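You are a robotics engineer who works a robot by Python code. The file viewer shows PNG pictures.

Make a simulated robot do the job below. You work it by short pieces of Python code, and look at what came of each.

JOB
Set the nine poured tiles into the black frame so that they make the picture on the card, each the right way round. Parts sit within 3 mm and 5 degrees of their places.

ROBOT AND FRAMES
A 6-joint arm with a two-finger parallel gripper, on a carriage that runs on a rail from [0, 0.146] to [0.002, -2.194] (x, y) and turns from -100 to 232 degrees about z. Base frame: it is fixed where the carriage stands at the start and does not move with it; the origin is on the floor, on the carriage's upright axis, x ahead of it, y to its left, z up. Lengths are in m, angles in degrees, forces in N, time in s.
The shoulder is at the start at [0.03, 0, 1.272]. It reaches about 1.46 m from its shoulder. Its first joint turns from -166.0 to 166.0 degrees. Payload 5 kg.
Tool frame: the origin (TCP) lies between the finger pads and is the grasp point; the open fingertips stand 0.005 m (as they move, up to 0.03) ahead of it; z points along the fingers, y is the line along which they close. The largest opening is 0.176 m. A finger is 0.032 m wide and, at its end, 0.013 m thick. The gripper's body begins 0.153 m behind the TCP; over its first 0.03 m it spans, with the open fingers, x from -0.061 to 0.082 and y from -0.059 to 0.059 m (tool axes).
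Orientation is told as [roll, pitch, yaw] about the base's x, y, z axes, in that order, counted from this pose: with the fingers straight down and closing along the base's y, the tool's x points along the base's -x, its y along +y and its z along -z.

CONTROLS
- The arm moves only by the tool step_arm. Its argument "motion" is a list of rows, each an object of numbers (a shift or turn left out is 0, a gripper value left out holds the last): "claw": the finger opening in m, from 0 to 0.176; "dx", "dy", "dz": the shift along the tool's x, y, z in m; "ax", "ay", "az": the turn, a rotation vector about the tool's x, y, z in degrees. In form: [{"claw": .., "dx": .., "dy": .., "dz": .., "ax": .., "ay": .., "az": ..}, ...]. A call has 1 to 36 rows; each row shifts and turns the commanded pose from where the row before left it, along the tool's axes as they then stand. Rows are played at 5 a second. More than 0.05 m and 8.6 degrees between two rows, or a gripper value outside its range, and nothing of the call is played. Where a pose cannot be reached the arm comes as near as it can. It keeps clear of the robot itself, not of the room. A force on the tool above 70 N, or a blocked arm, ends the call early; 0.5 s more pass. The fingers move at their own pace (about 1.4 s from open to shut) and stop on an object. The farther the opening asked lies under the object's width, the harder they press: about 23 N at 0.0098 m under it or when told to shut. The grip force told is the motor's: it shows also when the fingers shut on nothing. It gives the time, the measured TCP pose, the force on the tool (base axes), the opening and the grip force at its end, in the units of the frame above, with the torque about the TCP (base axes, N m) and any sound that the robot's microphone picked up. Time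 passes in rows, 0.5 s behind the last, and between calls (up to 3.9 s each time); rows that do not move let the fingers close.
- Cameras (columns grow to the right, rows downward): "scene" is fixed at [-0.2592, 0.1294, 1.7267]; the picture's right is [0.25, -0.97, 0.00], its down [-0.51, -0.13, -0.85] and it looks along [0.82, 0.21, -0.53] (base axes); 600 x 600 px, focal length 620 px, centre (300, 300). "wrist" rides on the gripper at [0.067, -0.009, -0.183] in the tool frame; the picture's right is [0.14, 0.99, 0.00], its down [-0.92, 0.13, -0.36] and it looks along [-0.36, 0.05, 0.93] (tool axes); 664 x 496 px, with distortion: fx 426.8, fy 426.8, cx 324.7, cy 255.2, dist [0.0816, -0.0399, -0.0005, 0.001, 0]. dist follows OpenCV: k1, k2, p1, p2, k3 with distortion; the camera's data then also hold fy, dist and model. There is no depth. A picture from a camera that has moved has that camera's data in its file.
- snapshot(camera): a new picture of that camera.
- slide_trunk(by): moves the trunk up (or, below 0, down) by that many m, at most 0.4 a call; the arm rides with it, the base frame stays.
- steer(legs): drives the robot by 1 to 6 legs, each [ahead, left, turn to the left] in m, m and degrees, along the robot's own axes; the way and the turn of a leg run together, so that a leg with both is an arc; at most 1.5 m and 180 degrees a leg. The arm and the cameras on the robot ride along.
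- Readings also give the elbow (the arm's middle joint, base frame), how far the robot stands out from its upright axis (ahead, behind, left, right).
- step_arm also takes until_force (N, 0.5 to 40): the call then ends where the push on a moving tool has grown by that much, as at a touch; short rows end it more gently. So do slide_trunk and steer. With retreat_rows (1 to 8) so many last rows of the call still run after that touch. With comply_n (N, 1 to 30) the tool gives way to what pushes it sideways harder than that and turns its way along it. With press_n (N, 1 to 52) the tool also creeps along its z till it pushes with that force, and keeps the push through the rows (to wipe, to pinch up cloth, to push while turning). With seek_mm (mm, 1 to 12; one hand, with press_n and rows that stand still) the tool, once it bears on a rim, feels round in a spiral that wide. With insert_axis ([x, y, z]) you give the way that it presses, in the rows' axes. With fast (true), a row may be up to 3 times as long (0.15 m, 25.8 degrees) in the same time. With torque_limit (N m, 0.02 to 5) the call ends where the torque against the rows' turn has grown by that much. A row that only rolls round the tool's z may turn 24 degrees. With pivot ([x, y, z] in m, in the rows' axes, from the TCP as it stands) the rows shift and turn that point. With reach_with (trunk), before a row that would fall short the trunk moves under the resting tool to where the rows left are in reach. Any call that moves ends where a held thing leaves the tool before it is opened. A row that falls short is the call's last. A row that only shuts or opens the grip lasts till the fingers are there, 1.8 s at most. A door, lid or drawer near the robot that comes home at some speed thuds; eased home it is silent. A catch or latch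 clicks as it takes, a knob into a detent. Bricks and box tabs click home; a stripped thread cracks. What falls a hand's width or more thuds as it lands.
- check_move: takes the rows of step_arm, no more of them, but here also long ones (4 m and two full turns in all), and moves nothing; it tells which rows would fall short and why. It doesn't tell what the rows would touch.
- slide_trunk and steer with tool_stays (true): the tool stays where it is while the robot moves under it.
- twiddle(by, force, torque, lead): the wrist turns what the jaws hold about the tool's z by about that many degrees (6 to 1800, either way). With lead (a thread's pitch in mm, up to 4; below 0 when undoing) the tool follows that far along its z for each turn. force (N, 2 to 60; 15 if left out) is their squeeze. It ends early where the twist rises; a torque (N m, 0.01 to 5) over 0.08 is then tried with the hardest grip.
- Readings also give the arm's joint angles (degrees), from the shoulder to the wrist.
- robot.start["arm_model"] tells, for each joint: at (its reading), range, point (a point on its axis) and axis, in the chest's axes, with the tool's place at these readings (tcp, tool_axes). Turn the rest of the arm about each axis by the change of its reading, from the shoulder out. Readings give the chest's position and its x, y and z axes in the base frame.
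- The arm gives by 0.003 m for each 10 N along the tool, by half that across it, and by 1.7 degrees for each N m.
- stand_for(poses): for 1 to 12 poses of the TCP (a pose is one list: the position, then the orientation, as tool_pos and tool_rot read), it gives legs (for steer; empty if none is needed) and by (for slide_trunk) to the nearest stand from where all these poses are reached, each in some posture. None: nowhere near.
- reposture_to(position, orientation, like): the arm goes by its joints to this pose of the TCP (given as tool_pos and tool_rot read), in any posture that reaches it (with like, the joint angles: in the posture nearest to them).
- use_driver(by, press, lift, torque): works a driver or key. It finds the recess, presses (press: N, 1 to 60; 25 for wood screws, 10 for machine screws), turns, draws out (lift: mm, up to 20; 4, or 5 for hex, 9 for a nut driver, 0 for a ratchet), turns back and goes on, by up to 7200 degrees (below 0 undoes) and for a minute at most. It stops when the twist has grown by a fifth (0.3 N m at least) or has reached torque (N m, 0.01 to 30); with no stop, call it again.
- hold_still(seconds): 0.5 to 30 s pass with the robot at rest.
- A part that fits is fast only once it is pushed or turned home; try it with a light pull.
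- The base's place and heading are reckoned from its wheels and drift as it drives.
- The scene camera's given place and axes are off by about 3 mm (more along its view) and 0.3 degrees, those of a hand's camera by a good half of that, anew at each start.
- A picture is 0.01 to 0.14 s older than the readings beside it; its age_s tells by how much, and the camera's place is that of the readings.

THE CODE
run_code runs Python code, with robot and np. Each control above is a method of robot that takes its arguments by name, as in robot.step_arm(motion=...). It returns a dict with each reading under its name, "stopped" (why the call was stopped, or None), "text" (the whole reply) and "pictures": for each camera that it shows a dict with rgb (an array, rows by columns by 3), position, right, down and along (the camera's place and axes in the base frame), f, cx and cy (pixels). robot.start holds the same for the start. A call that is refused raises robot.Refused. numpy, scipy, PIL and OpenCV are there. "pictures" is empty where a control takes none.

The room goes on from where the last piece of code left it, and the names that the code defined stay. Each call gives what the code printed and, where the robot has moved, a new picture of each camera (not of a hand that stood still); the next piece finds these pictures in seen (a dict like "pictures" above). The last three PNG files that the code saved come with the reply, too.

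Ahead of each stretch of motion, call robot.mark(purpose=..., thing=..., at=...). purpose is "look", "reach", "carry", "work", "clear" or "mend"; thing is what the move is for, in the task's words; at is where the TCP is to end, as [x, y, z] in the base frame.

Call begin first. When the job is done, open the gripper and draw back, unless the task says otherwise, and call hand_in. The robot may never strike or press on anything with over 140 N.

Request:
begin()

```text
The code runs in /workdir/runs/start0.
clock: 0.0
tool_pos: [0.6837, -0.0365, 1.1893]
tool_rot: [0.0, 0.0, 0.0]
ft_force: [-0.4, -0.6, 0.6]
torque: [-0.03, 0.03, -0.01]
opening: 0.1757
finger_force: 0.2
joint angles: [3.2, 24.4, 0.0, 114.1, 0.0, 41.5, -3.2]
elbow: [0.3416, -0.017, 1.8456]
trunk travel left (down, up): [-0.239, 0.111]
robot x, y, heading: [-0.0009, 0.0027, 0.2]
stands out: [0.745, 0.247, 0.412, 2.424]
chest position: [-0.001, 0.0, 1.2706]
chest axes: [[1.0, 0.0, 0.0], [0.0, 1.0, 0.0], [0.0, 0.0, 1.0]]
at 0 s; pictures: scene, wrist
```

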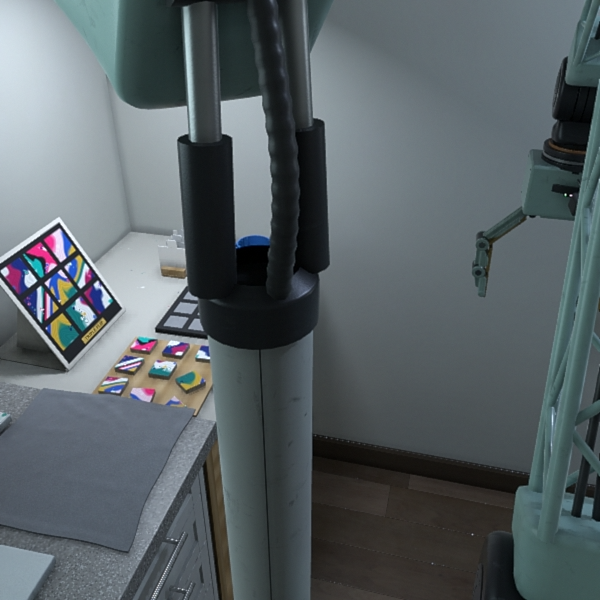

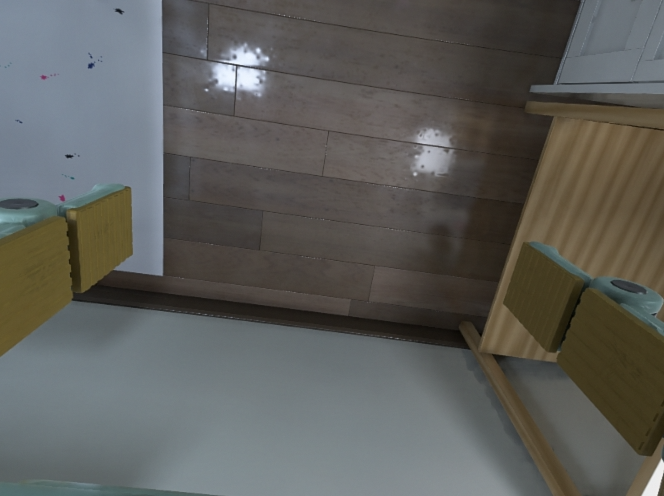

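```python
import json
s=robot.start
for k,v in s.items():
    if k not in('pictures',): print(k, v)
for c,p in s['pictures'].items():
    print(c,{k:(v if k!='rgb' else v.shape) for k,v in p.items()})
from PIL import Image
im=Image.fromarray(s['pictures']['scene']['rgb'])
im.crop((0,200,260,460)).resize((1040,1040),Image.LANCZOS).save('a.png')
print([m for m in dir(robot) if not m.startswith('_')])
```

```text
stopped None
text clock: 0.0
tool_pos: [0.6837, -0.0365, 1.1893]
tool_rot: [0.0, 0.0, 0.0]
ft_force: [-0.4, -0.6, 0.6]
torque: [-0.03, 0.03, -0.01]
opening: 0.1757
finger_force: 0.2
joint angles: [3.2, 24.4, 0.0, 114.1, 0.0, 41.5, -3.2]
elbow: [0.3416, -0.017, 1.8456]
trunk travel left (down, up): [-0.239, 0.111]
robot x, y, heading: [-0.0009, 0.0027, 0.2]
stands out: [0.745, 0.247, 0.412, 2.424]
chest position: [-0.001, 0.0, 1.2706]
chest axes: [[1.0, 0.0, 0.0], [0.0, 1.0, 0.0], [0.0, 0.0, 1.0]]
clock 0.0
tool_pos [0.6837, -0.0365, 1.1893]
tool_rot [0.0, 0.0, 0.0]
ft_force [-0.4, -0.6, 0.6]
torque [-0.03, 0.03, -0.01]
opening 0.1757
finger_force 0.2
joint angles [3.2, 24.4, 0.0, 114.1, 0.0, 41.5, -3.2]
elbow [0.3416, -0.017, 1.8456]
trunk travel left (down, up) [-0.239, 0.111]
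robot x, y, heading [-0.0009, 0.0027, 0.2]
stands out [0.745, 0.247, 0.412, 2.424]
chest position [-0.001, 0.0, 1.2706]
chest axes [[1.0, 0.0, 0.0], [0.0, 1.0, 0.0], [0.0, 0.0, 1.0]]
arm_model {'at': [3.18, 24.42, 0.0, 114.11, 0.0, 41.46, -3.18], 'range': [[-164.0, 164.0], [-84.0, 118.0], [0.0, 0.0], [2.0, 147.0], [-164.0, 164.0], [-115.0, 115.0], [-172.0, 172.0]], 'point': [[0.03, 0.0, -0.178], [0.03, 0.0, 0.0], [0.1104, -0.0045, 0.1774], [0.339, -0.0172, 0.5729], [0.4722, -0.0246, 0.4899], [0.6837, -0.0364, 0.2502], [0.6837, -0.0364, 0.1802]], 'axis': [[0.0, 0.0, -1.0], [0.0555, 0.9985, 0.0], [0.0, 0.0, 0.0], [0.0555, 0.9985, 0.0], [0.6612, -0.0368, -0.7493], [0.0555, 0.9985, -0.0001], [0.0001, -0.0001, -1.0]], 'slides': [False, False, False, False, False, False, False], 'tcp': [0.6838, -0.0364, -0.0828], 'tool_axes': [[-1.0, 0.0, -0.0001], [0.0, 1.0, -0.0001], [0.0001, -0.0001, -1.0]]}
scene {'position': array([-0.2592,  0.1294,  1.7267]), 'right': array([ 0.25  , -0.9683,  0.    ]), 'down': array([-0.5101, -0.1317, -0.85  ]), 'along': array([ 0.823 ,  0.2125, -0.5269]), 'f': 619.9, 'cx': 300.0, 'cy': 300.0, 'age_s': 0.109, 'rgb': (600, 600, 3)}
wrist {'position': array([ 0.617 , -0.0465,  1.3728]), 'right': array([-1.383e-01,  9.904e-01,  7.000e-04]), 'down': array([0.9231, 0.1287, 0.3622]), 'along': array([ 0.3586,  0.0507, -0.9321]), 'f': 426.8, 'cx': 324.7, 'cy': 255.2, 'fy': 426.8, 'dist': array([ 0.0816, -0.0399, -0.0005,  0.001 ,  0.    ]), 'model': 'radial', 'age_s': 0.031, 'rgb': (496, 664, 3)}
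['Refused', 'start']
at 0 s; pictures: a.png
```

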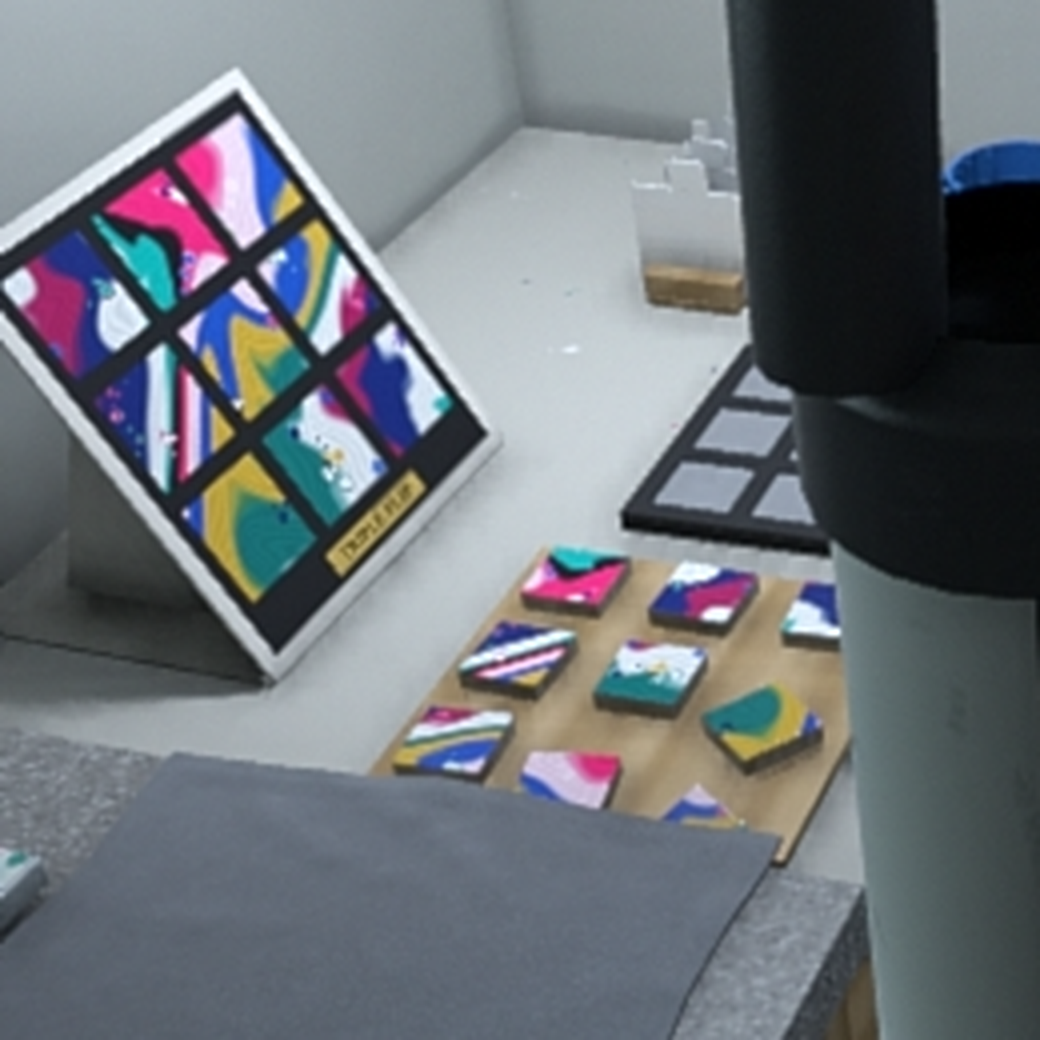

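```python
import cv2
from scipy.spatial.transform import Rotation as Rot
def ray(p,u,v):
    if 'dist' in p:
        K=np.array([[p['f'],0,p['cx']],[0,p['fy'],p['cy']],[0,0,1]])
        x,y=cv2.undistortPoints(np.array([[[u,v]]],float),K,np.array(p['dist'])).ravel()
    else:
        x=(u-p['cx'])/p['f'];y=(v-p['cy'])/p['f']
    return np.array(p['along'])+x*np.array(p['right'])+y*np.array(p['down'])
def hit(p,u,v,z):
    r=ray(p,u,v);o=np.array(p['position']);return o+r*(z-o[2])/r[2]
def proj(p,P):
    P=np.asarray(P,float);d=P-np.array(p['position'])
    z=d@np.array(p['along']);x=d@np.array(p['right'])/z;y=d@np.array(p['down'])/z
    if 'dist' in p:
        k1,k2,p1,p2,k3=p['dist'];r2=x*x+y*y;f=1+k1*r2+k2*r2*r2+k3*r2**3
        x,y=x*f+2*p1*x*y+p2*(r2+2*x*x),y*f+p1*(r2+2*y*y)+2*p2*x*y
    return np.stack([p['cx']+p['f']*x,p['cy']+p.get('fy',p['f'])*y],-1)
S0=s['pictures']['scene'];W0=s['pictures']['wrist']
for uv in [(468,325),(527,108),(300,325),(530,88)]: print('floor',uv,hit(W0,*uv,0).round(3))
print('scene floor/wall',hit(S0,400,473,0))
for z in (0.8,0.84):
    for n,uv in dict(tile_c=(163,368),tile_far=(144,344),tile_near=(113,385),frame=(156,329),card1=(68,371),card2=(125,310),corner=(131,231),board=(196,415)).items():
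        print(z,n,hit(S0,*uv,z).round(3))
for yaw in (0,45,90):
    poses=[[0.65,0.6,0.85,0,0,yaw],[0.65,0.8,0.85,0,0,yaw],[1.15,0.8,0.85,0,0,yaw],[1.15,0.6,0.85,0,0,yaw],[1.15,0.8,0.95,0,0,yaw],[0.85,0.7,1.1,0,0,yaw]]
    print(yaw,robot.stand_for(poses=poses))
r=robot.snapshot(camera='scene');print(r.keys(), r['text'])
```

```text
floor (468, 325) [1.343 0.583 0.   ]
floor (527, 108) [0.596 0.56  0.   ]
floor (300, 325) [ 1.43  -0.024  0.   ]
floor (530, 88) [0.542 0.551 0.   ]
scene floor/wall [1.37000614 0.17356183 0.        ]
0.8 tile_c [0.804 0.745 0.8  ]
0.8 tile_far [0.883 0.835 0.8  ]
0.8 tile_near [0.717 0.83  0.8  ]
0.8 frame [0.953 0.835 0.8  ]
0.8 card1 [0.737 0.96  0.8  ]
0.8 card2 [1.016 0.959 0.8  ]
0.8 corner [1.481 1.182 0.8  ]
0.8 board [0.67  0.604 0.8  ]
0.84 tile_c [0.759 0.719 0.84 ]
0.84 tile_far [0.834 0.804 0.84 ]
0.84 tile_near [0.675 0.8   0.84 ]
0.84 frame [0.9   0.804 0.84 ]
0.84 card1 [0.694 0.925 0.84 ]
0.84 card2 [0.961 0.923 0.84 ]
0.84 corner [1.406 1.137 0.84 ]
0.84 board [0.63  0.583 0.84 ]
0 {'stopped': None, 'text': 'legs: None\nby: None', 'legs': None, 'by': None, 'pictures': {}}
45 {'stopped': None, 'text': 'legs: None\nby: None', 'legs': None, 'by': None, 'pictures': {}}
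90 {'stopped': None, 'text': 'legs: None\nby: None', 'legs': None, 'by': None, 'pictures': {}}
dict_keys(['stopped', 'text', 'taken', 'pictures']) taken
at 0 s; pictures: scene, wrist
```

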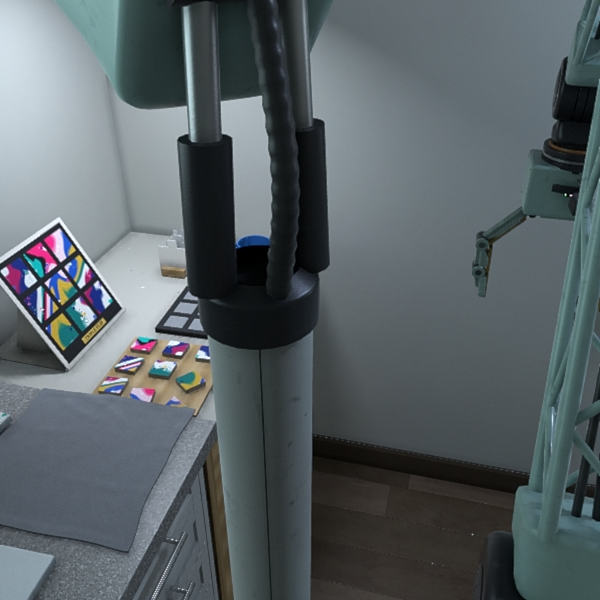

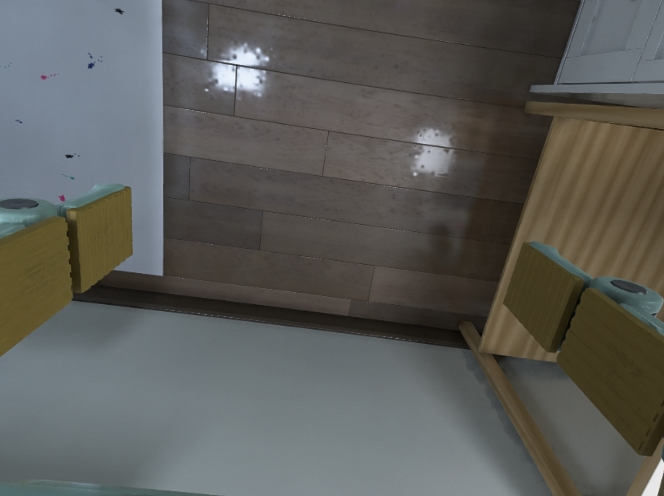

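```python
R0=np.diag([-1.,1,-1])
def Rof(rpy): return Rot.from_euler('xyz',rpy,degrees=True).as_matrix()@R0
def rpy_of(R): return Rot.from_matrix(R@R0.T).as_euler('xyz',degrees=True)
print(Rof([0,-20,0])[:,2])
for poses in ([[0.68,0.63,0.85,0,0,0]],[[0.76,0.72,0.85,0,0,0]],[[0.834,0.8,0.85,0,0,0]],[[0.93,0.77,0.85,0,0,0]],[[1.0,0.7,0.85,0,0,0]],[[1.07,0.77,0.85,0,-20,0]],[[1.07,0.77,0.85,0,-30,0]],[[1.07,0.77,0.85,0,-30,0],[0.675,0.8,0.85,0,0,0]]):
    print(poses,robot.stand_for(poses=poses)['text'].replace('\n',' '))
def rel_row(p0,Ra,p1,Rb):
    d=Ra.T@(np.array(p1)-np.array(p0));a=Rot.from_matrix(Ra.T@Rb).as_rotvec(degrees=True)
    return dict(dx=float(d[0]),dy=float(d[1]),dz=float(d[2]),ax=float(a[0]),ay=float(a[1]),az=float(a[2]))
p0=np.array(s['tool_pos']);Ra=Rof(s['tool_rot'])
rows=[]
for ang in range(10,130,10):
    p1=[0.03+0.7*np.cos(np.radians(ang)),0.7*np.sin(np.radians(ang)),1.19];Rb=Rof([0,0,ang])
    rows.append(rel_row(p0,Ra,p1,Rb));p0,Ra=p1,Rb
print(robot.check_move(motion=rows)['text'])
ims=[robot.snapshot(camera='scene')['pictures']['scene']['rgb'].astype(float) for i in range(12)]
SA=np.mean(ims,0).astype(np.uint8)
Image.fromarray(SA).resize((1200,1200),Image.LANCZOS).save('a.png')
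```

```text
[ 0.34202014  0.         -0.93969262]
[[0.68, 0.63, 0.85, 0, 0, 0]] legs: [] by: 0.0
[[0.76, 0.72, 0.85, 0, 0, 0]] legs: [[-0.0001, 0.1426, 0.0]] by: 0.0
[[0.834, 0.8, 0.85, 0, 0, 0]] legs: [[-0.0001, 0.1426, 0.0]] by: 0.0
[[0.93, 0.77, 0.85, 0, 0, 0]] legs: None by: None
[[1.0, 0.7, 0.85, 0, 0, 0]] legs: None by: None
[[1.07, 0.77, 0.85, 0, -20, 0]] legs: None by: None
[[1.07, 0.77, 0.85, 0, -30, 0]] legs: None by: None
[[1.07, 0.77, 0.85, 0, -30, 0], [0.675, 0.8, 0.85, 0, 0, 0]] legs: None by: None
would fall short: row 5, 6, 7, 8, 9, 10, 11, 12 (row 5: the arm would meet the robot's body; short by 0.048 m and 4.0 degrees; no clear posture reaches the last pose from here; it does with the tool turned by [8.0, -13.0, 0.0] degrees about the base axes; with reach_with the robot looks for a place from which the rows are in reach)
at 0 s; pictures: scene, wrist, a.png
```

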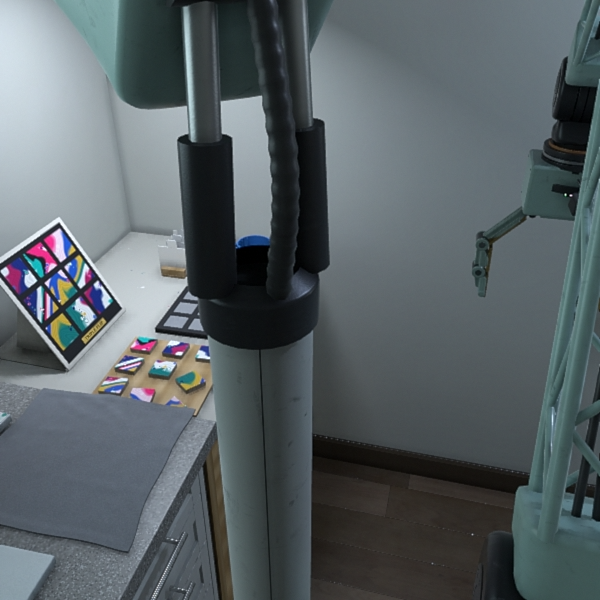

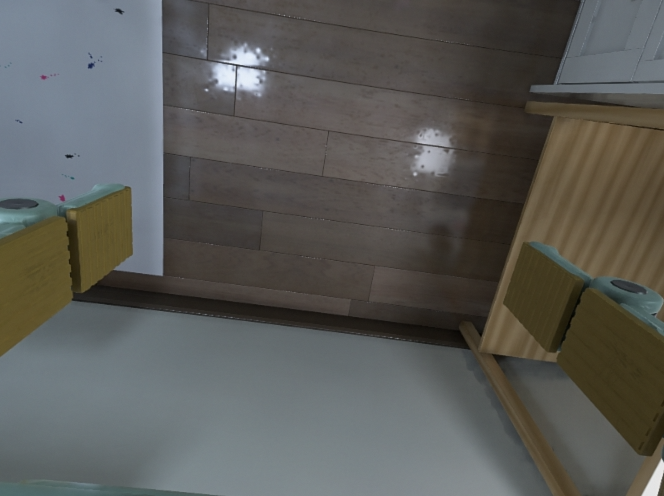

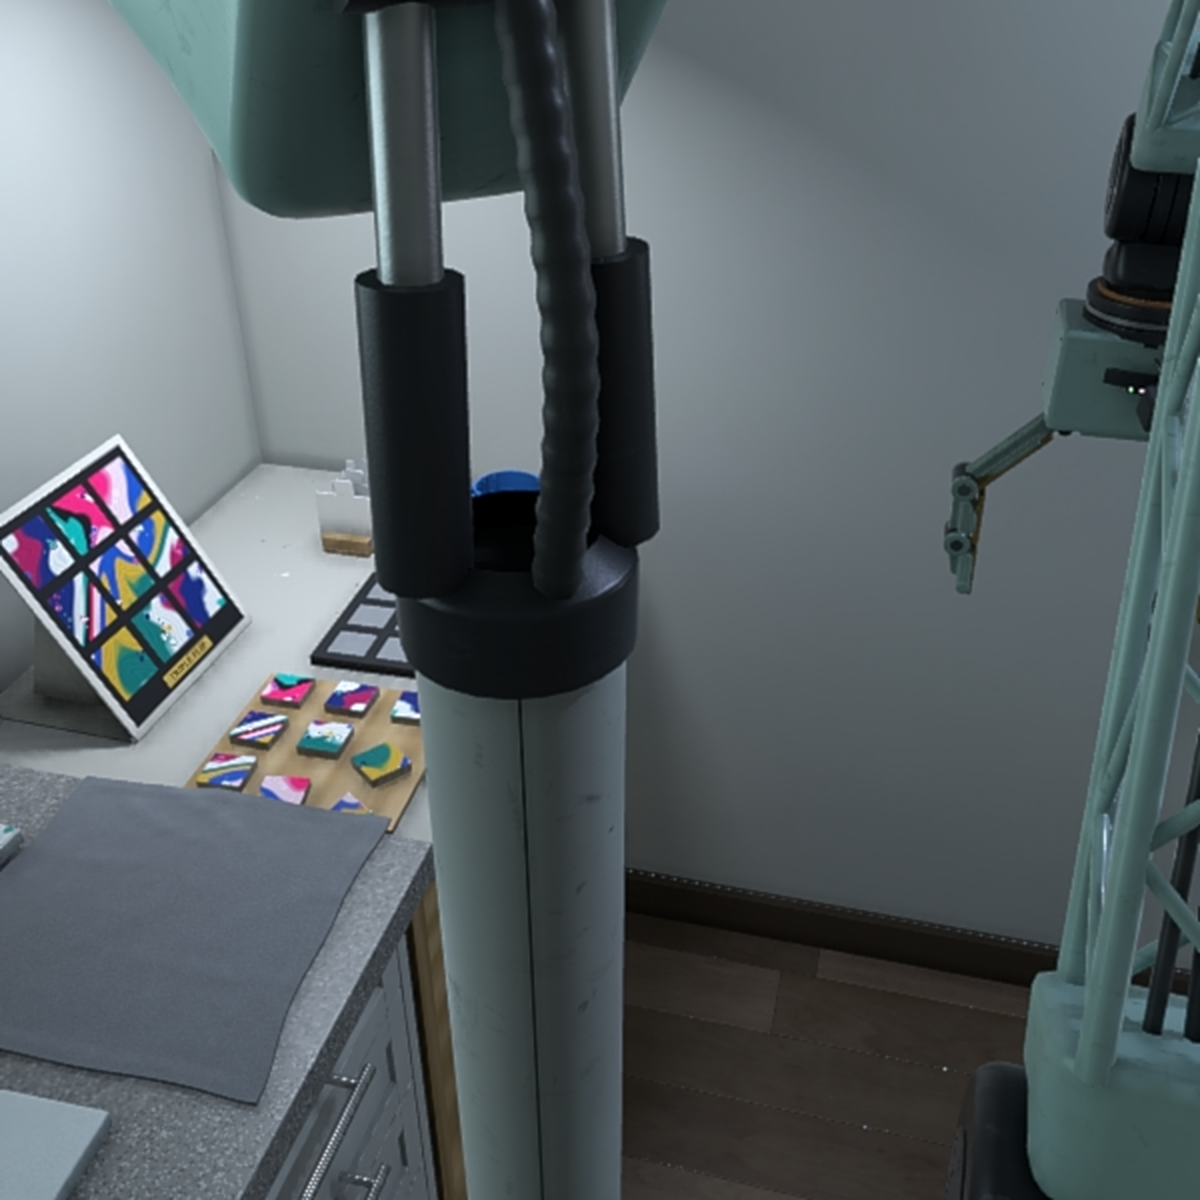

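```python
robot.mark(purpose="reach",thing="poured tiles",at=[0.59,0.49,1.19])
r=robot.steer(legs=[[0.0,0.152,33.0]])
print(r['text'])
```

```text
clock: 2.2
tool_pos: [0.5944, 0.4832, 1.1886]
tool_rot: [0.0, -0.1, 32.8]
ft_force: [0.9, -0.3, 0.6]
torque: [0.01, 0.04, -0.01]
opening: 0.1757
finger_force: 0.1
joint angles: [3.1, 24.4, 0.0, 114.1, -0.2, 41.5, -3.0]
elbow: [0.2933, 0.3095, 1.8459]
trunk travel left (down, up): [-0.239, 0.111]
robot x, y, heading: [0.0015, 0.1397, 33.0]
stands out: [0.745, 1.503, 0.411, 2.23]
chest position: [0.001, 0.1422, 1.2723]
chest axes: [[0.8402, 0.5423, -0.0001], [-0.5423, 0.8402, 0.0002], [0.0002, -0.0001, 1.0]]
at 2 s; pictures: scene, wrist
```

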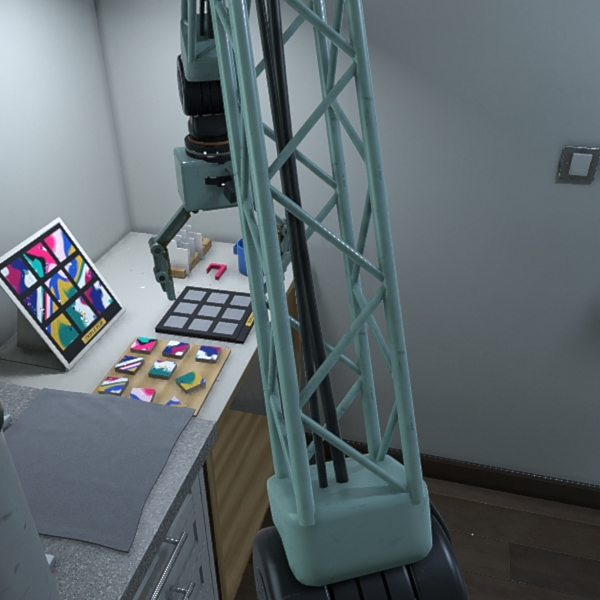

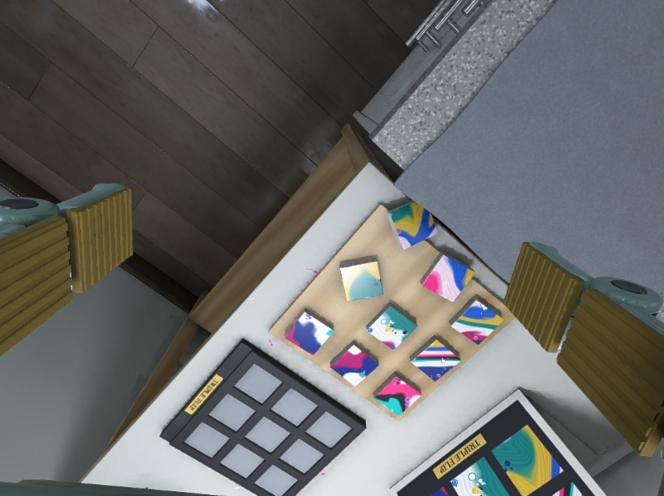

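```python
st1=r
def snap(cam,n=8):
    ps=[robot.snapshot(camera=cam)['pictures'][cam] for i in range(n)]
    p=dict(ps[-1]);p['avg']=np.mean([q['rgb'].astype(np.float32) for q in ps],0);p['rgb']=p['avg'].round().astype(np.uint8);return p
S1=snap('scene',10);W1=snap('wrist',10)
from PIL import ImageDraw
def crop(p,box,k,name,grid=10,pts=None):
    im=Image.fromarray(p['rgb']).crop(box).resize(((box[2]-box[0])*k,(box[3]-box[1])*k),Image.BICUBIC)
    d=ImageDraw.Draw(im)
    if grid:
        for u in range((box[0]//grid+1)*grid,box[2],grid):
            x=(u-box[0]+.5)*k;d.line([(x,0),(x,8)],fill='red');d.text((x-8,9),str(u),fill='red')
        for v in range((box[1]//grid+1)*grid,box[3],grid):
            y=(v-box[1]+.5)*k;d.line([(0,y),(8,y)],fill='red');d.text((10,y-5),str(v),fill='red')
    if pts is not None:
        for poly in pts:
            q=[((u-box[0]+.5)*k,(v-box[1]+.5)*k) for u,v in poly]
            if len(q)>1: d.line(q+[q[0]],fill=(0,255,0))
            else: d.ellipse([q[0][0]-3,q[0][1]-3,q[0][0]+3,q[0][1]+3],outline=(0,255,0))
    im.save(name)
crop(S1,(85,275,265,425),7,'a.png')
crop(W1,(260,190,520,430),5,'b.png')
crop(W1,(150,330,380,496),5,'c.png')
print({k:v for k,v in W1.items() if k not in('rgb','avg')})
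```

```text
{'position': array([0.544 , 0.4378, 1.3727]), 'right': array([-0.6541,  0.7563, -0.0012]), 'down': array([0.7047, 0.61  , 0.3624]), 'along': array([ 0.2749,  0.2363, -0.932 ]), 'f': 426.8, 'cx': 324.7, 'cy': 255.2, 'fy': 426.8, 'dist': array([ 0.0816, -0.0399, -0.0005,  0.001 ,  0.    ]), 'model': 'radial', 'age_s': 0.039}
at 2 s; pictures: a.png, b.png, c.png
```

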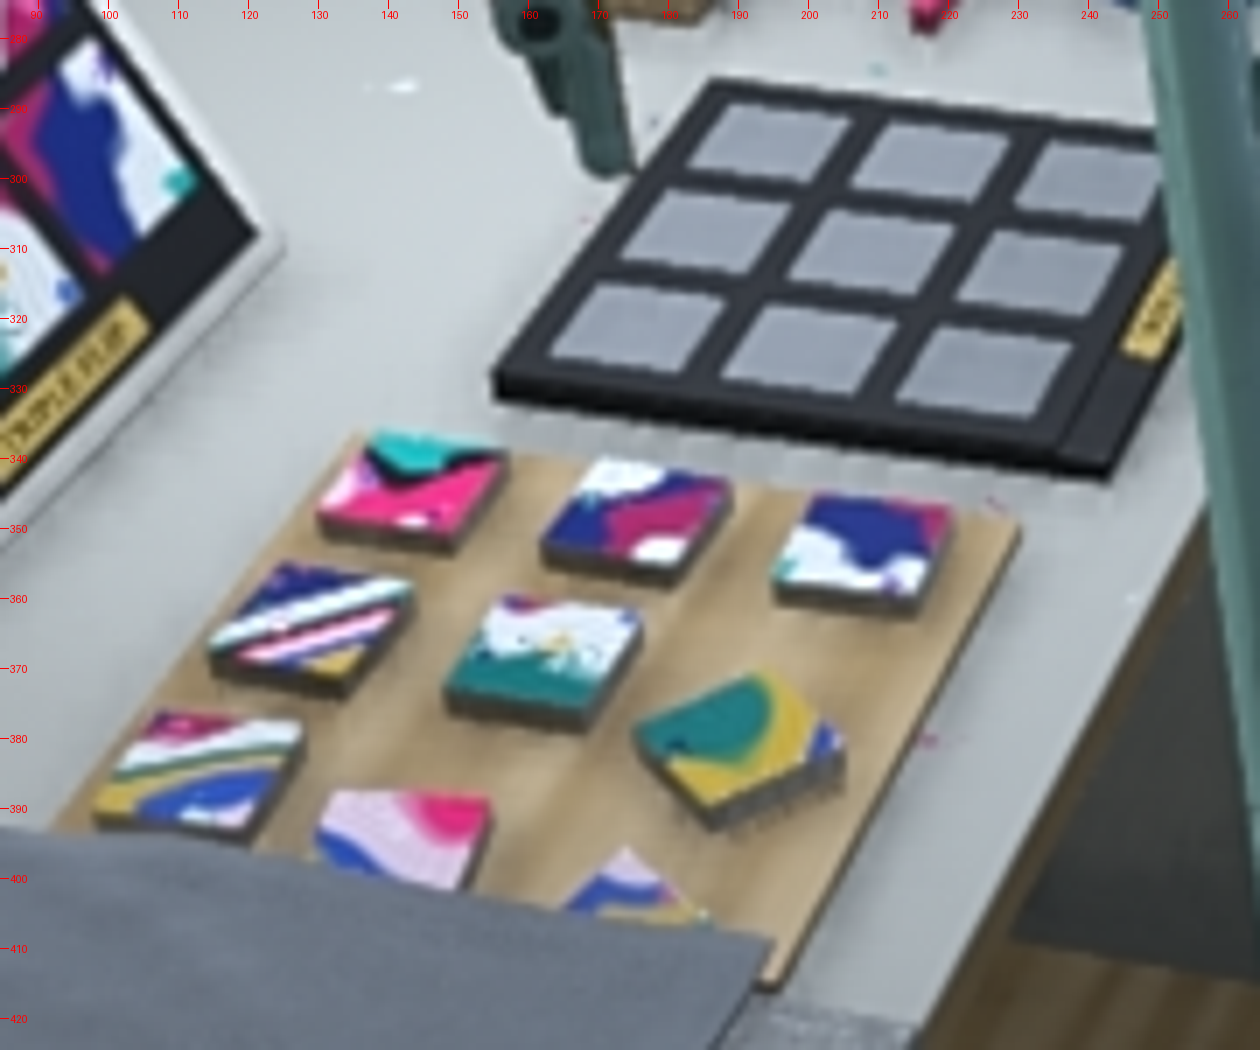

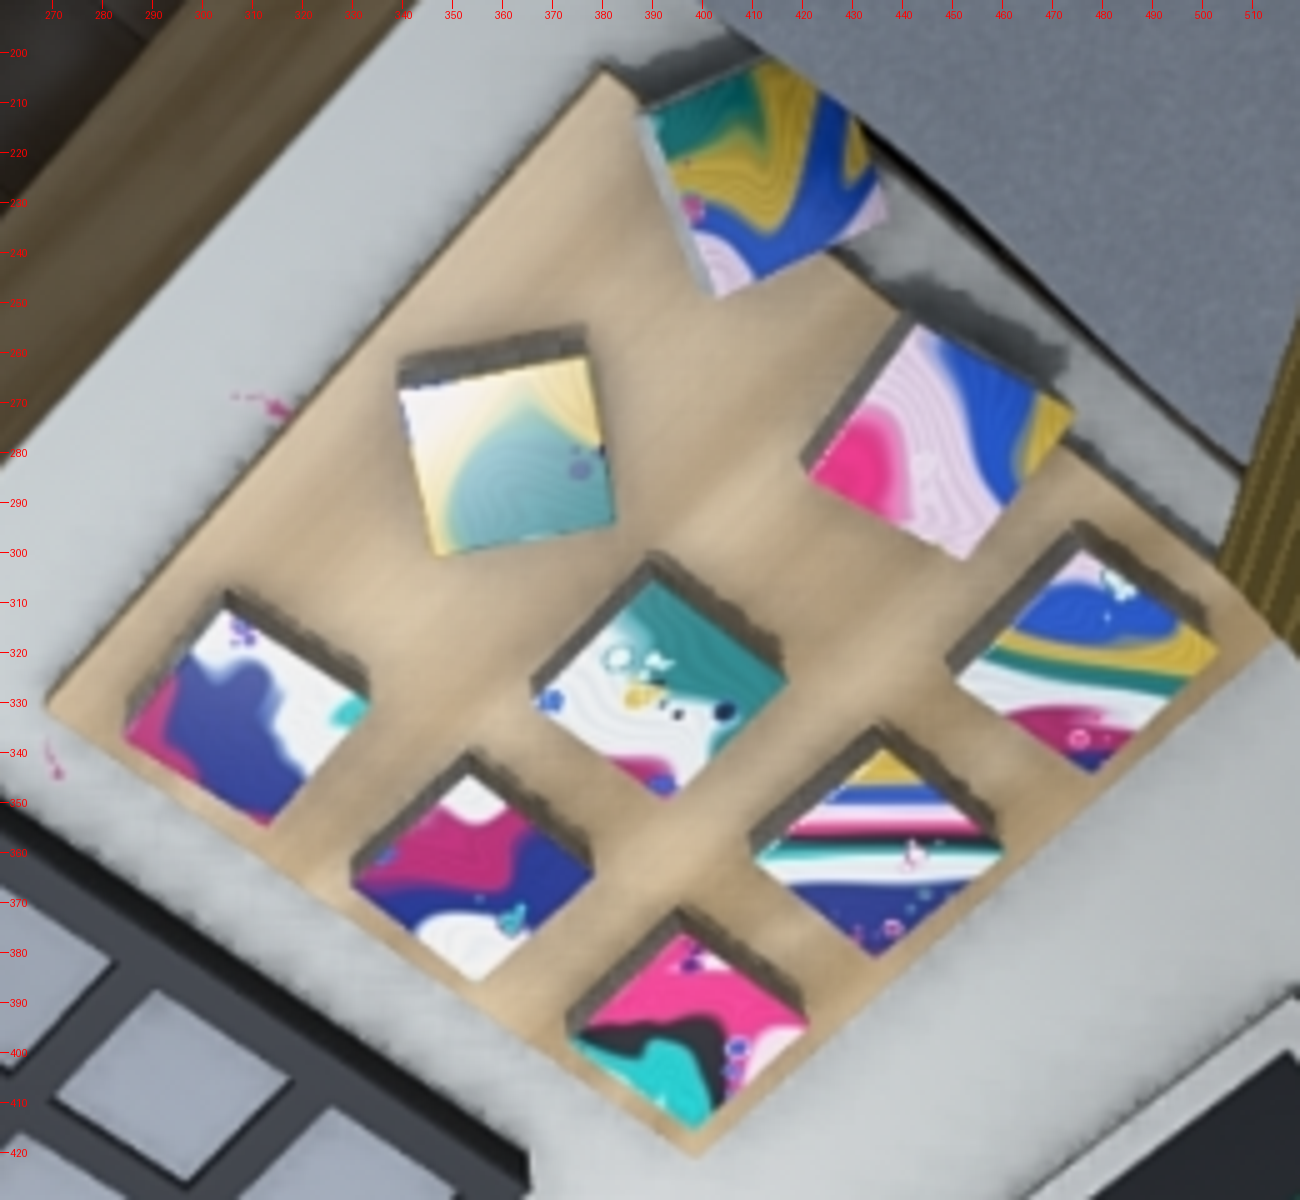

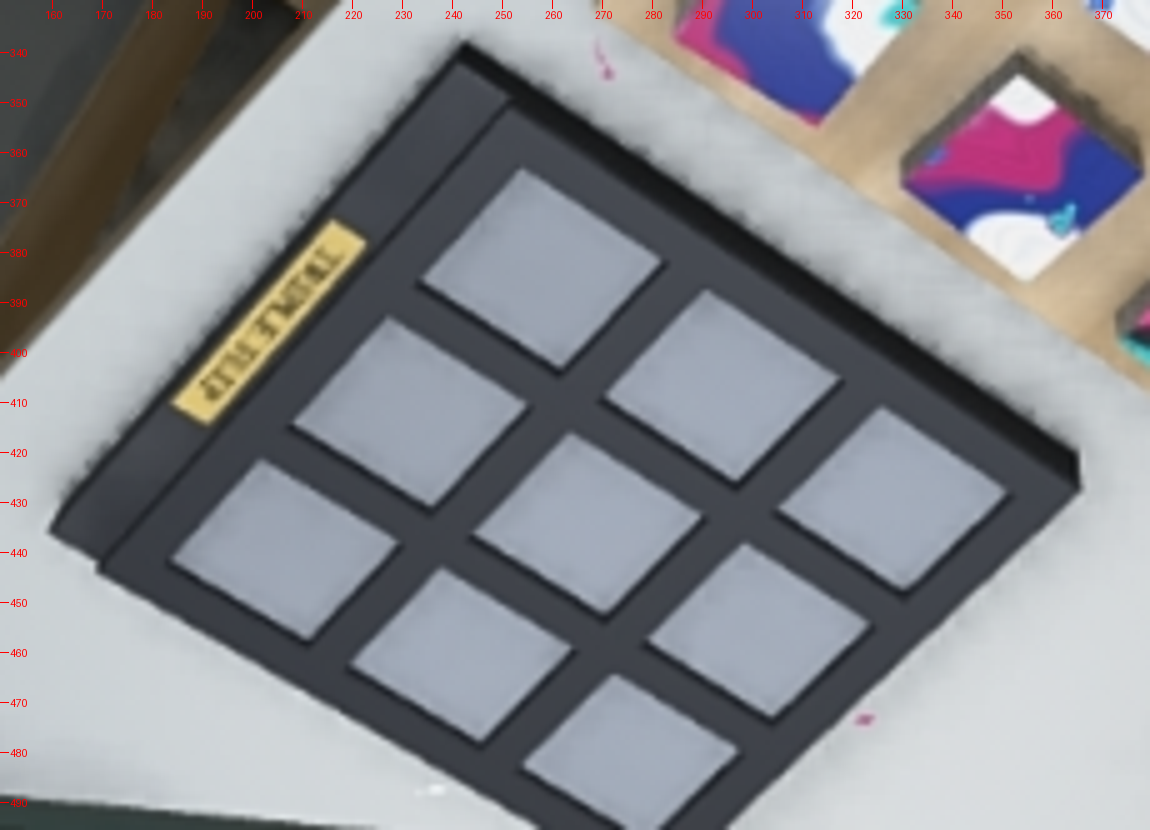

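```python
def tri(obs):
    A=np.zeros((3,3));b=np.zeros(3)
    for p,(u,v) in obs:
        d=ray(p,u,v);d/=np.linalg.norm(d);M=np.eye(3)-np.outer(d,d);A+=M;b+=M@p['position']
    P=np.linalg.solve(A,b)
    return P,[np.round(proj(p,P)-uv,1) for p,uv in obs]
sa=lambda x,y:(85+x/7-.5,275+y/7-.5)
wb=lambda x,y:(260+x/5-.5,190+y/5-.5)
wc=lambda x,y:(150+x/5-.5,330+y/5-.5)
T={'A':([(773,583),(917,598),(953,506),(815,493)],[(371,705),(226,608),(124,738),(268,828)]),
'B':([(540,541),(678,567),(735,480),(603,457)],[(595,873),(469,773),(351,883),(476,983)]),
'C':([(316,511),(455,534),(508,451),(373,431)],[(809,1026),(682,932),(569,1037),(696,1131)]),
'D':([(633,730),(712,808),(845,745),(765,671)],[(615,521),(586,357),(398,390),(437,556)]),
'E':([(443,692),(590,712),(643,614),(500,595)],[(788,683),(652,579),(531,700),(667,801)]),
'F':([(207,649),(344,680),(415,587),(280,561)],[(1004,853),(881,747),(752,857),(875,958)]),
'I':([(92,812),(243,829),(303,724),(158,710)],[(1219,651),(1083,548),(954,680),(1092,774)])}
np.set_printoptions(precision=4,suppress=True,linewidth=160)
for n,(a,b) in T.items():
    Ps=[tri([(S1,sa(*x)),(W1,wb(*y))]) for x,y in zip(a,b)]
    P=np.array([q[0] for q in Ps]);print(n,P.mean(0),np.linalg.norm(P-np.roll(P,1,0),axis=1),Ps[0][1])
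print('H',tri([(S1,sa(335,790)),(W1,wb(964,560))]),tri([(S1,sa(492,795)),(W1,wb(806,474))]))
print('G',tri([(S1,sa(625,846)),(W1,wb(715,298))]))
print('board',tri([(S1,sa(1020,522)),(W1,wb(47,708))]),tri([(S1,sa(778,985)),(W1,wb(604,70))]),tri([(S1,sa(355,432)),(W1,wb(696,1161))]))
print('spots',tri([(S1,sa(928,740)),(W1,wb(277,408))]),tri([(S1,sa(586,219)),(W1,wc(864,719))]))
print('frame top corner',tri([(S1,sa(493,370)),(W1,wc(1081,488))]),tri([(S1,sa(1055,443)),(W1,wc(513,102))]))
print('frame bottom corner',tri([(S1,sa(495,400)),(W1,wc(1076,452))]),tri([(S1,sa(1108,482)),(W1,wc(465,40))]))
print('cloth corner',tri([(S1,sa(775,937)),(W1,(394,184))]))
print('counter corner',tri([(S1,(216,421)),(W1,(370,140))]))
```

```text
A [0.7855 0.6165 0.885 ] [0.0452 0.0479 0.0459 0.047 ] [array([-0.8, -0.2]), array([-1.2, -0.7])]
B [0.7816 0.6931 0.8875] [0.0469 0.047  0.045  0.0478] [array([-0.5, -0.2]), array([-0.7, -0.5])]
C [0.7799 0.7727 0.8863] [0.0471 0.048  0.0455 0.0495] [array([-0.4, -0.2]), array([-0.6, -0.6])]
D [0.6845 0.6173 0.8843] [0.0462 0.0461 0.0465 0.0471] [array([-0.6, -0.2]), array([-0.9, -0.6])]
E [0.7079 0.6924 0.8849] [0.0456 0.0486 0.0452 0.0488] [array([-0.8, -0.3]), array([-1.2, -0.9])]
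F [0.7054 0.7708 0.8852] [0.0459 0.0467 0.0459 0.0475] [array([-0.5, -0.3]), array([-0.8, -0.7])]
I [0.6297 0.7685 0.8855] [0.0456 0.0487 0.0473 0.0474] [array([-0.7, -0.4]), array([-1.2, -1. ])]
H (array([0.6294, 0.723 , 0.8864]), [array([-0.5, -0.2]), array([-0.7, -0.5])]) (array([0.6385, 0.676 , 0.8867]), [array([-0.4, -0.1]), array([-0.7, -0.4])])
G (array([0.6186, 0.6231, 0.8945]), [array([-0.4, -0.1]), array([-0.6, -0.3])])
board (array([0.8233, 0.5775, 0.8739]), [array([-0.7,  0. ]), array([-1.1, -0.4])]) (array([0.5984, 0.5702, 0.8706]), [array([-0.9, -0.1]), array([-1.4, -0.7])]) (array([0.8177, 0.8151, 0.8729]), [array([-0.4, -0.2]), array([-0.5, -0.5])])
spots (array([0.7188, 0.57  , 0.8657]), [array([-0.6, -0. ]), array([-0.8, -0.3])]) (array([0.9699, 0.7998, 0.8677]), [array([-0.1, -0. ]), array([-0.2, -0.2])])
frame top corner (array([0.85  , 0.7782, 0.8835]), [array([-0.4, -0.2]), array([-0.6, -0.6])]) (array([0.8543, 0.5755, 0.8849]), [array([-0.6,  0. ]), array([-1. , -0.3])])
frame bottom corner (array([0.8495, 0.7782, 0.8708]), [array([-0.2, -0. ]), array([-0.2, -0.2])]) (array([0.8563, 0.558 , 0.8705]), [array([-0.6,  0.1]), array([-0.9, -0.2])])
cloth corner (array([0.5683, 0.5538, 0.9184]), [array([-0.9, -0.1]), array([-1.4, -0.7])])
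counter corner (array([0.5521, 0.5049, 0.9114]), [array([-0.7, -0. ]), array([-1.1, -0.5])])
at 2 s; pictures: none, as the robot has not moved
```

```python
def ortho(p,x0,x1,y0,y1,z,res=0.0005,name=None,grid=0.02,polys=None):
    xs=np.arange(x0,x1,res)+res/2;ys=np.arange(y1,y0,-res)-res/2
    X,Y=np.meshgrid(xs,ys);uv=proj(p,np.stack([X,Y,np.full_like(X,z)],-1)).astype(np.float32)
    im=cv2.remap(p['rgb'],uv[...,0],uv[...,1],cv2.INTER_CUBIC)
    if name:
        I=Image.fromarray(im);d=ImageDraw.Draw(I)
        if grid:
            for x in np.arange(np.ceil(x0/grid)*grid,x1,grid):
                u=(x-x0)/res;d.line([(u,0),(u,8)],fill='red');d.text((u-12,9),'%.3f'%x,fill='red')
            for y in np.arange(np.ceil(y0/grid)*grid,y1,grid):
                v=(y1-y)/res;d.line([(0,v),(8,v)],fill='red');d.text((10,v-5),'%.3f'%y,fill='red')
        for poly in polys or []:
            q=[((a[0]-x0)/res-.5,(y1-a[1])/res-.5) for a in poly];d.line(q+[q[0]],fill=(0,255,0))
        I.save(name)
    return im
ortho(W1,0.53,1.08,0.52,0.85,0.885,0.0004,'a.png')
crop(S1,(0,210,135,380),7,'b.png')
# card
a4=lambda x,y:(x/4-.5,200+y/4-.5)
src=np.float32([a4(-2,281),a4(238,111),a4(455,402),a4(255,606)])
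H=cv2.getPerspectiveTransform(src,np.float32([[50,50],[850,50],[850,850],[50,850]]))
CARD=cv2.warpPerspective(S1['rgb'],H,(900,1000),flags=cv2.INTER_CUBIC)
Image.fromarray(CARD).save('c.png')
```

```text
at 2 s; pictures: a.png, b.png, c.png
```

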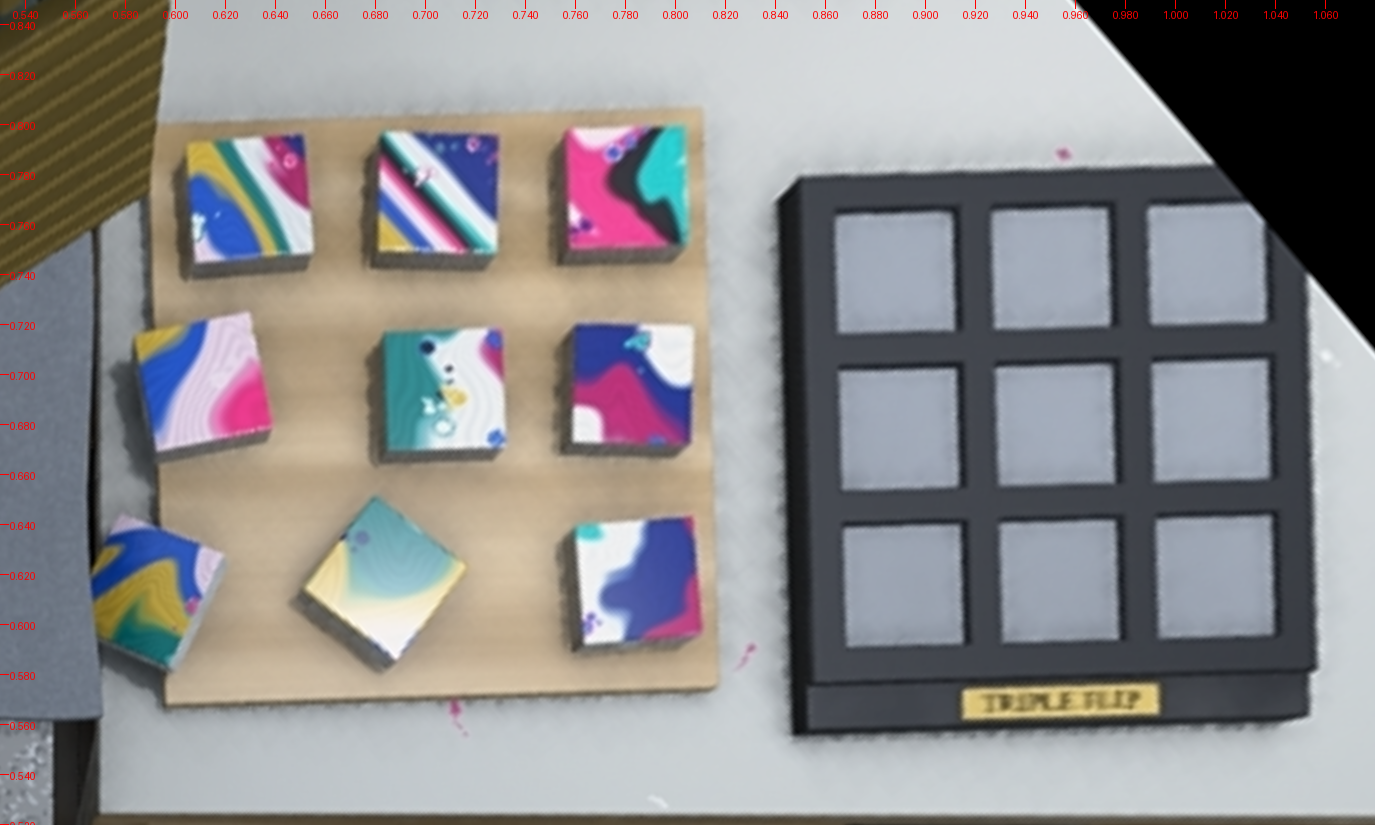

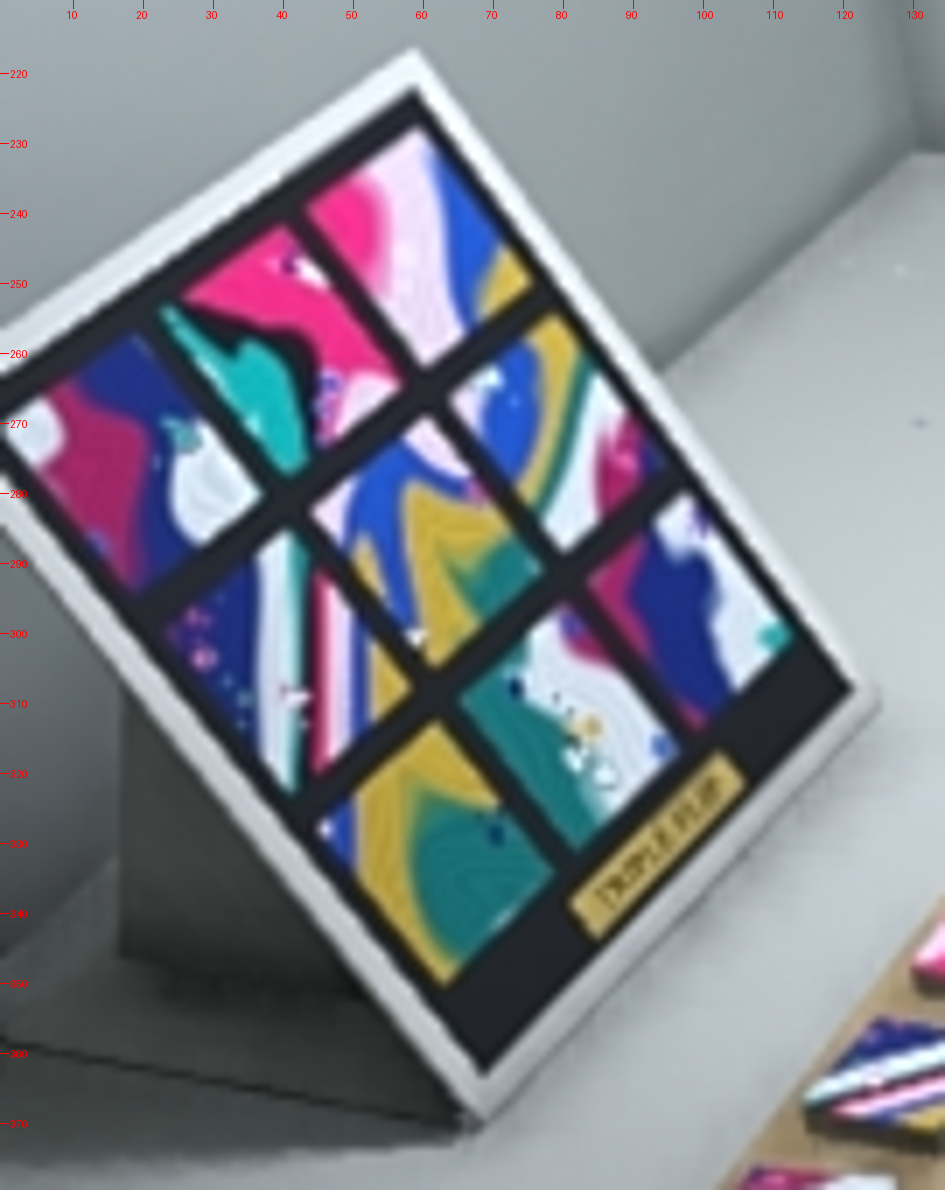

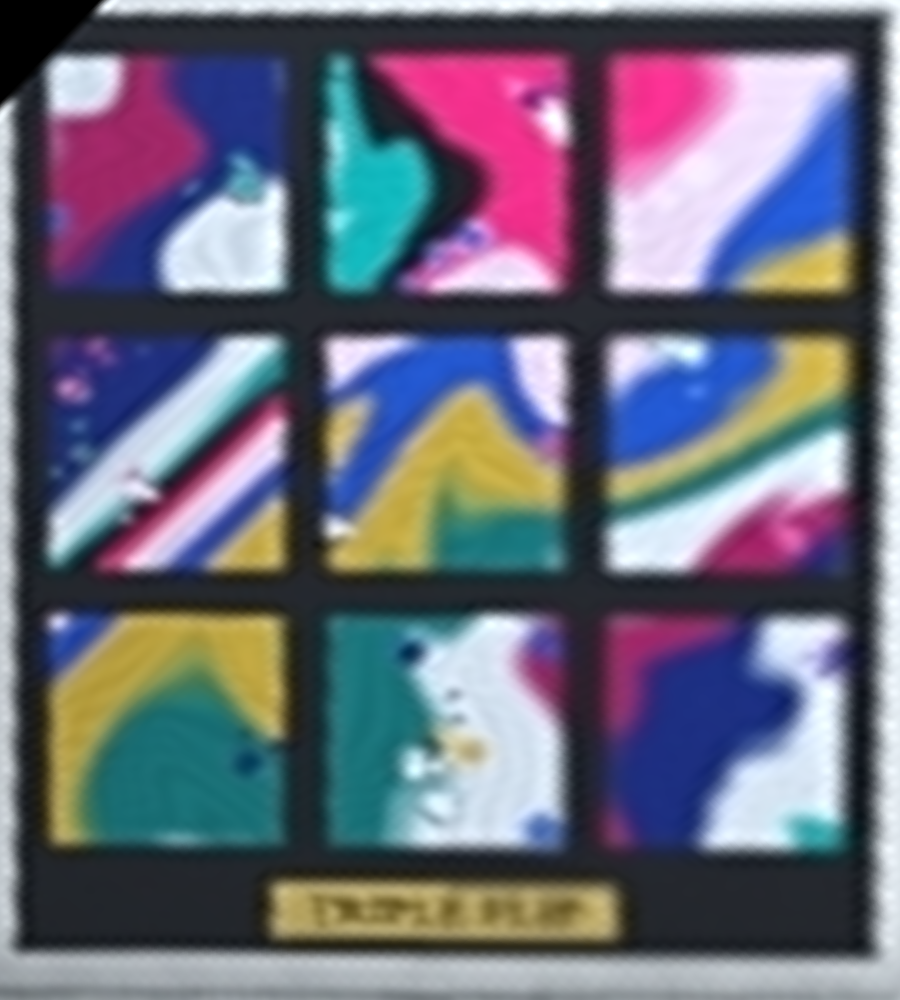

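```python
Rz=lambda a:Rot.from_euler('z',a,degrees=True).as_matrix()
Ry=lambda a:Rot.from_euler('y',a,degrees=True).as_matrix()
Rx=lambda a:Rot.from_euler('x',a,degrees=True).as_matrix()
def RT(yaw,lean=0): return Rz(yaw)@Ry(-lean)@R0   # lean>0: fingers point away from the camera side
p0=np.array(st1['tool_pos']);Ra=Rof(st1['tool_rot'])
for nm,xy in dict(c02=(1.014,0.745),c12=(1.015,0.683),c22=(1.017,0.62),c01=(0.951,0.744),c11=(0.953,0.681)).items():
    for lean in (-10,-5,0,4,8,12,16):
        t=robot.check_move(motion=[rel_row(p0,Ra,[*xy,0.95],RT(1.5,lean)),rel_row([*xy,0.95],RT(1.5,lean),[*xy,0.91],RT(1.5,lean))])['text']
        w=np.array([*xy,0.91])-0.333*RT(1.5,lean)[:,2]
        print(nm,lean,round(np.linalg.norm(w-[0.026,0.158,1.272]),3),t[:150])
crop(W0,(0,170,160,370),5,'a.png');crop(W0,(480,220,664,470),5,'b.png')
crop(S0,(455,140,600,310),6,'c.png')
```

```text
c02 -10 1.201 would fall short: row 1, 2 (row 1: the arm is stretched; short by 0.078 m and 5.0 degrees; no clear posture reaches the last pose from here; it does w
c02 -5 1.175 would fall short: row 1, 2 (row 1: the arm is stretched; short by 0.055 m and 3.0 degrees; no clear posture reaches the last pose from here; it does w
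c02 0 1.15 would fall short: row 1, 2 (row 1: the arm is stretched; short by 0.029 m and 2.0 degrees; no clear posture reaches the last pose from here; it does w
c02 4 1.129 would fall short: row 1, 2 (row 1: the arm is stretched; short by 0.006 m and 0.0 degrees; no clear posture reaches the last pose from here; it does w
c02 8 1.109 every row is in reach
c02 12 1.09 every row is in reach
c02 16 1.071 every row is in reach
c12 -10 1.172 would fall short: row 1, 2 (row 1: the arm is stretched; short by 0.049 m and 3.0 degrees; no clear posture reaches the last pose from here; it does w
c12 -5 1.146 would fall short: row 1, 2 (row 1: the arm is stretched; short by 0.024 m and 1.0 degrees; no clear posture reaches the last pose from here; it does w
c12 0 1.12 every row is in reach
c12 4 1.099 every row is in reach
c12 8 1.079 every row is in reach
c12 12 1.059 every row is in reach
c12 16 1.039 every row is in reach
c22 -10 1.147 would fall short: row 1, 2 (row 1: the arm is stretched; short by 0.023 m and 1.0 degrees; no clear posture reaches the last pose from here; it does w
c22 -5 1.12 every row is in reach
c22 0 1.094 every row is in reach
c22 4 1.073 every row is in reach
c22 8 1.052 every row is in reach
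c22 12 1.031 every row is in reach
c22 16 1.011 every row is in reach
c01 -10 1.146 would fall short: row 1, 2 (row 1: the arm is stretched; short by 0.022 m and 1.0 degrees; no clear posture reaches the last pose from here; it does w
c01 -5 1.12 every row is in reach
c01 0 1.095 every row is in reach
c01 4 1.076 every row is in reach
c01 8 1.056 every row is in reach
c01 12 1.037 every row is in reach
c01 16 1.018 every row is in reach
c11 -10 1.116 every row is in reach
c11 -5 1.091 every row is in reach
c11 0 1.065 every row is in reach
c11 4 1.044 every row is in reach
c11 8 1.024 every row is in reach
c11 12 1.004 every row is in reach
c11 16 0.985 every row is in reach
at 2 s; pictures: scene, wrist, a.png, b.png, c.png
```

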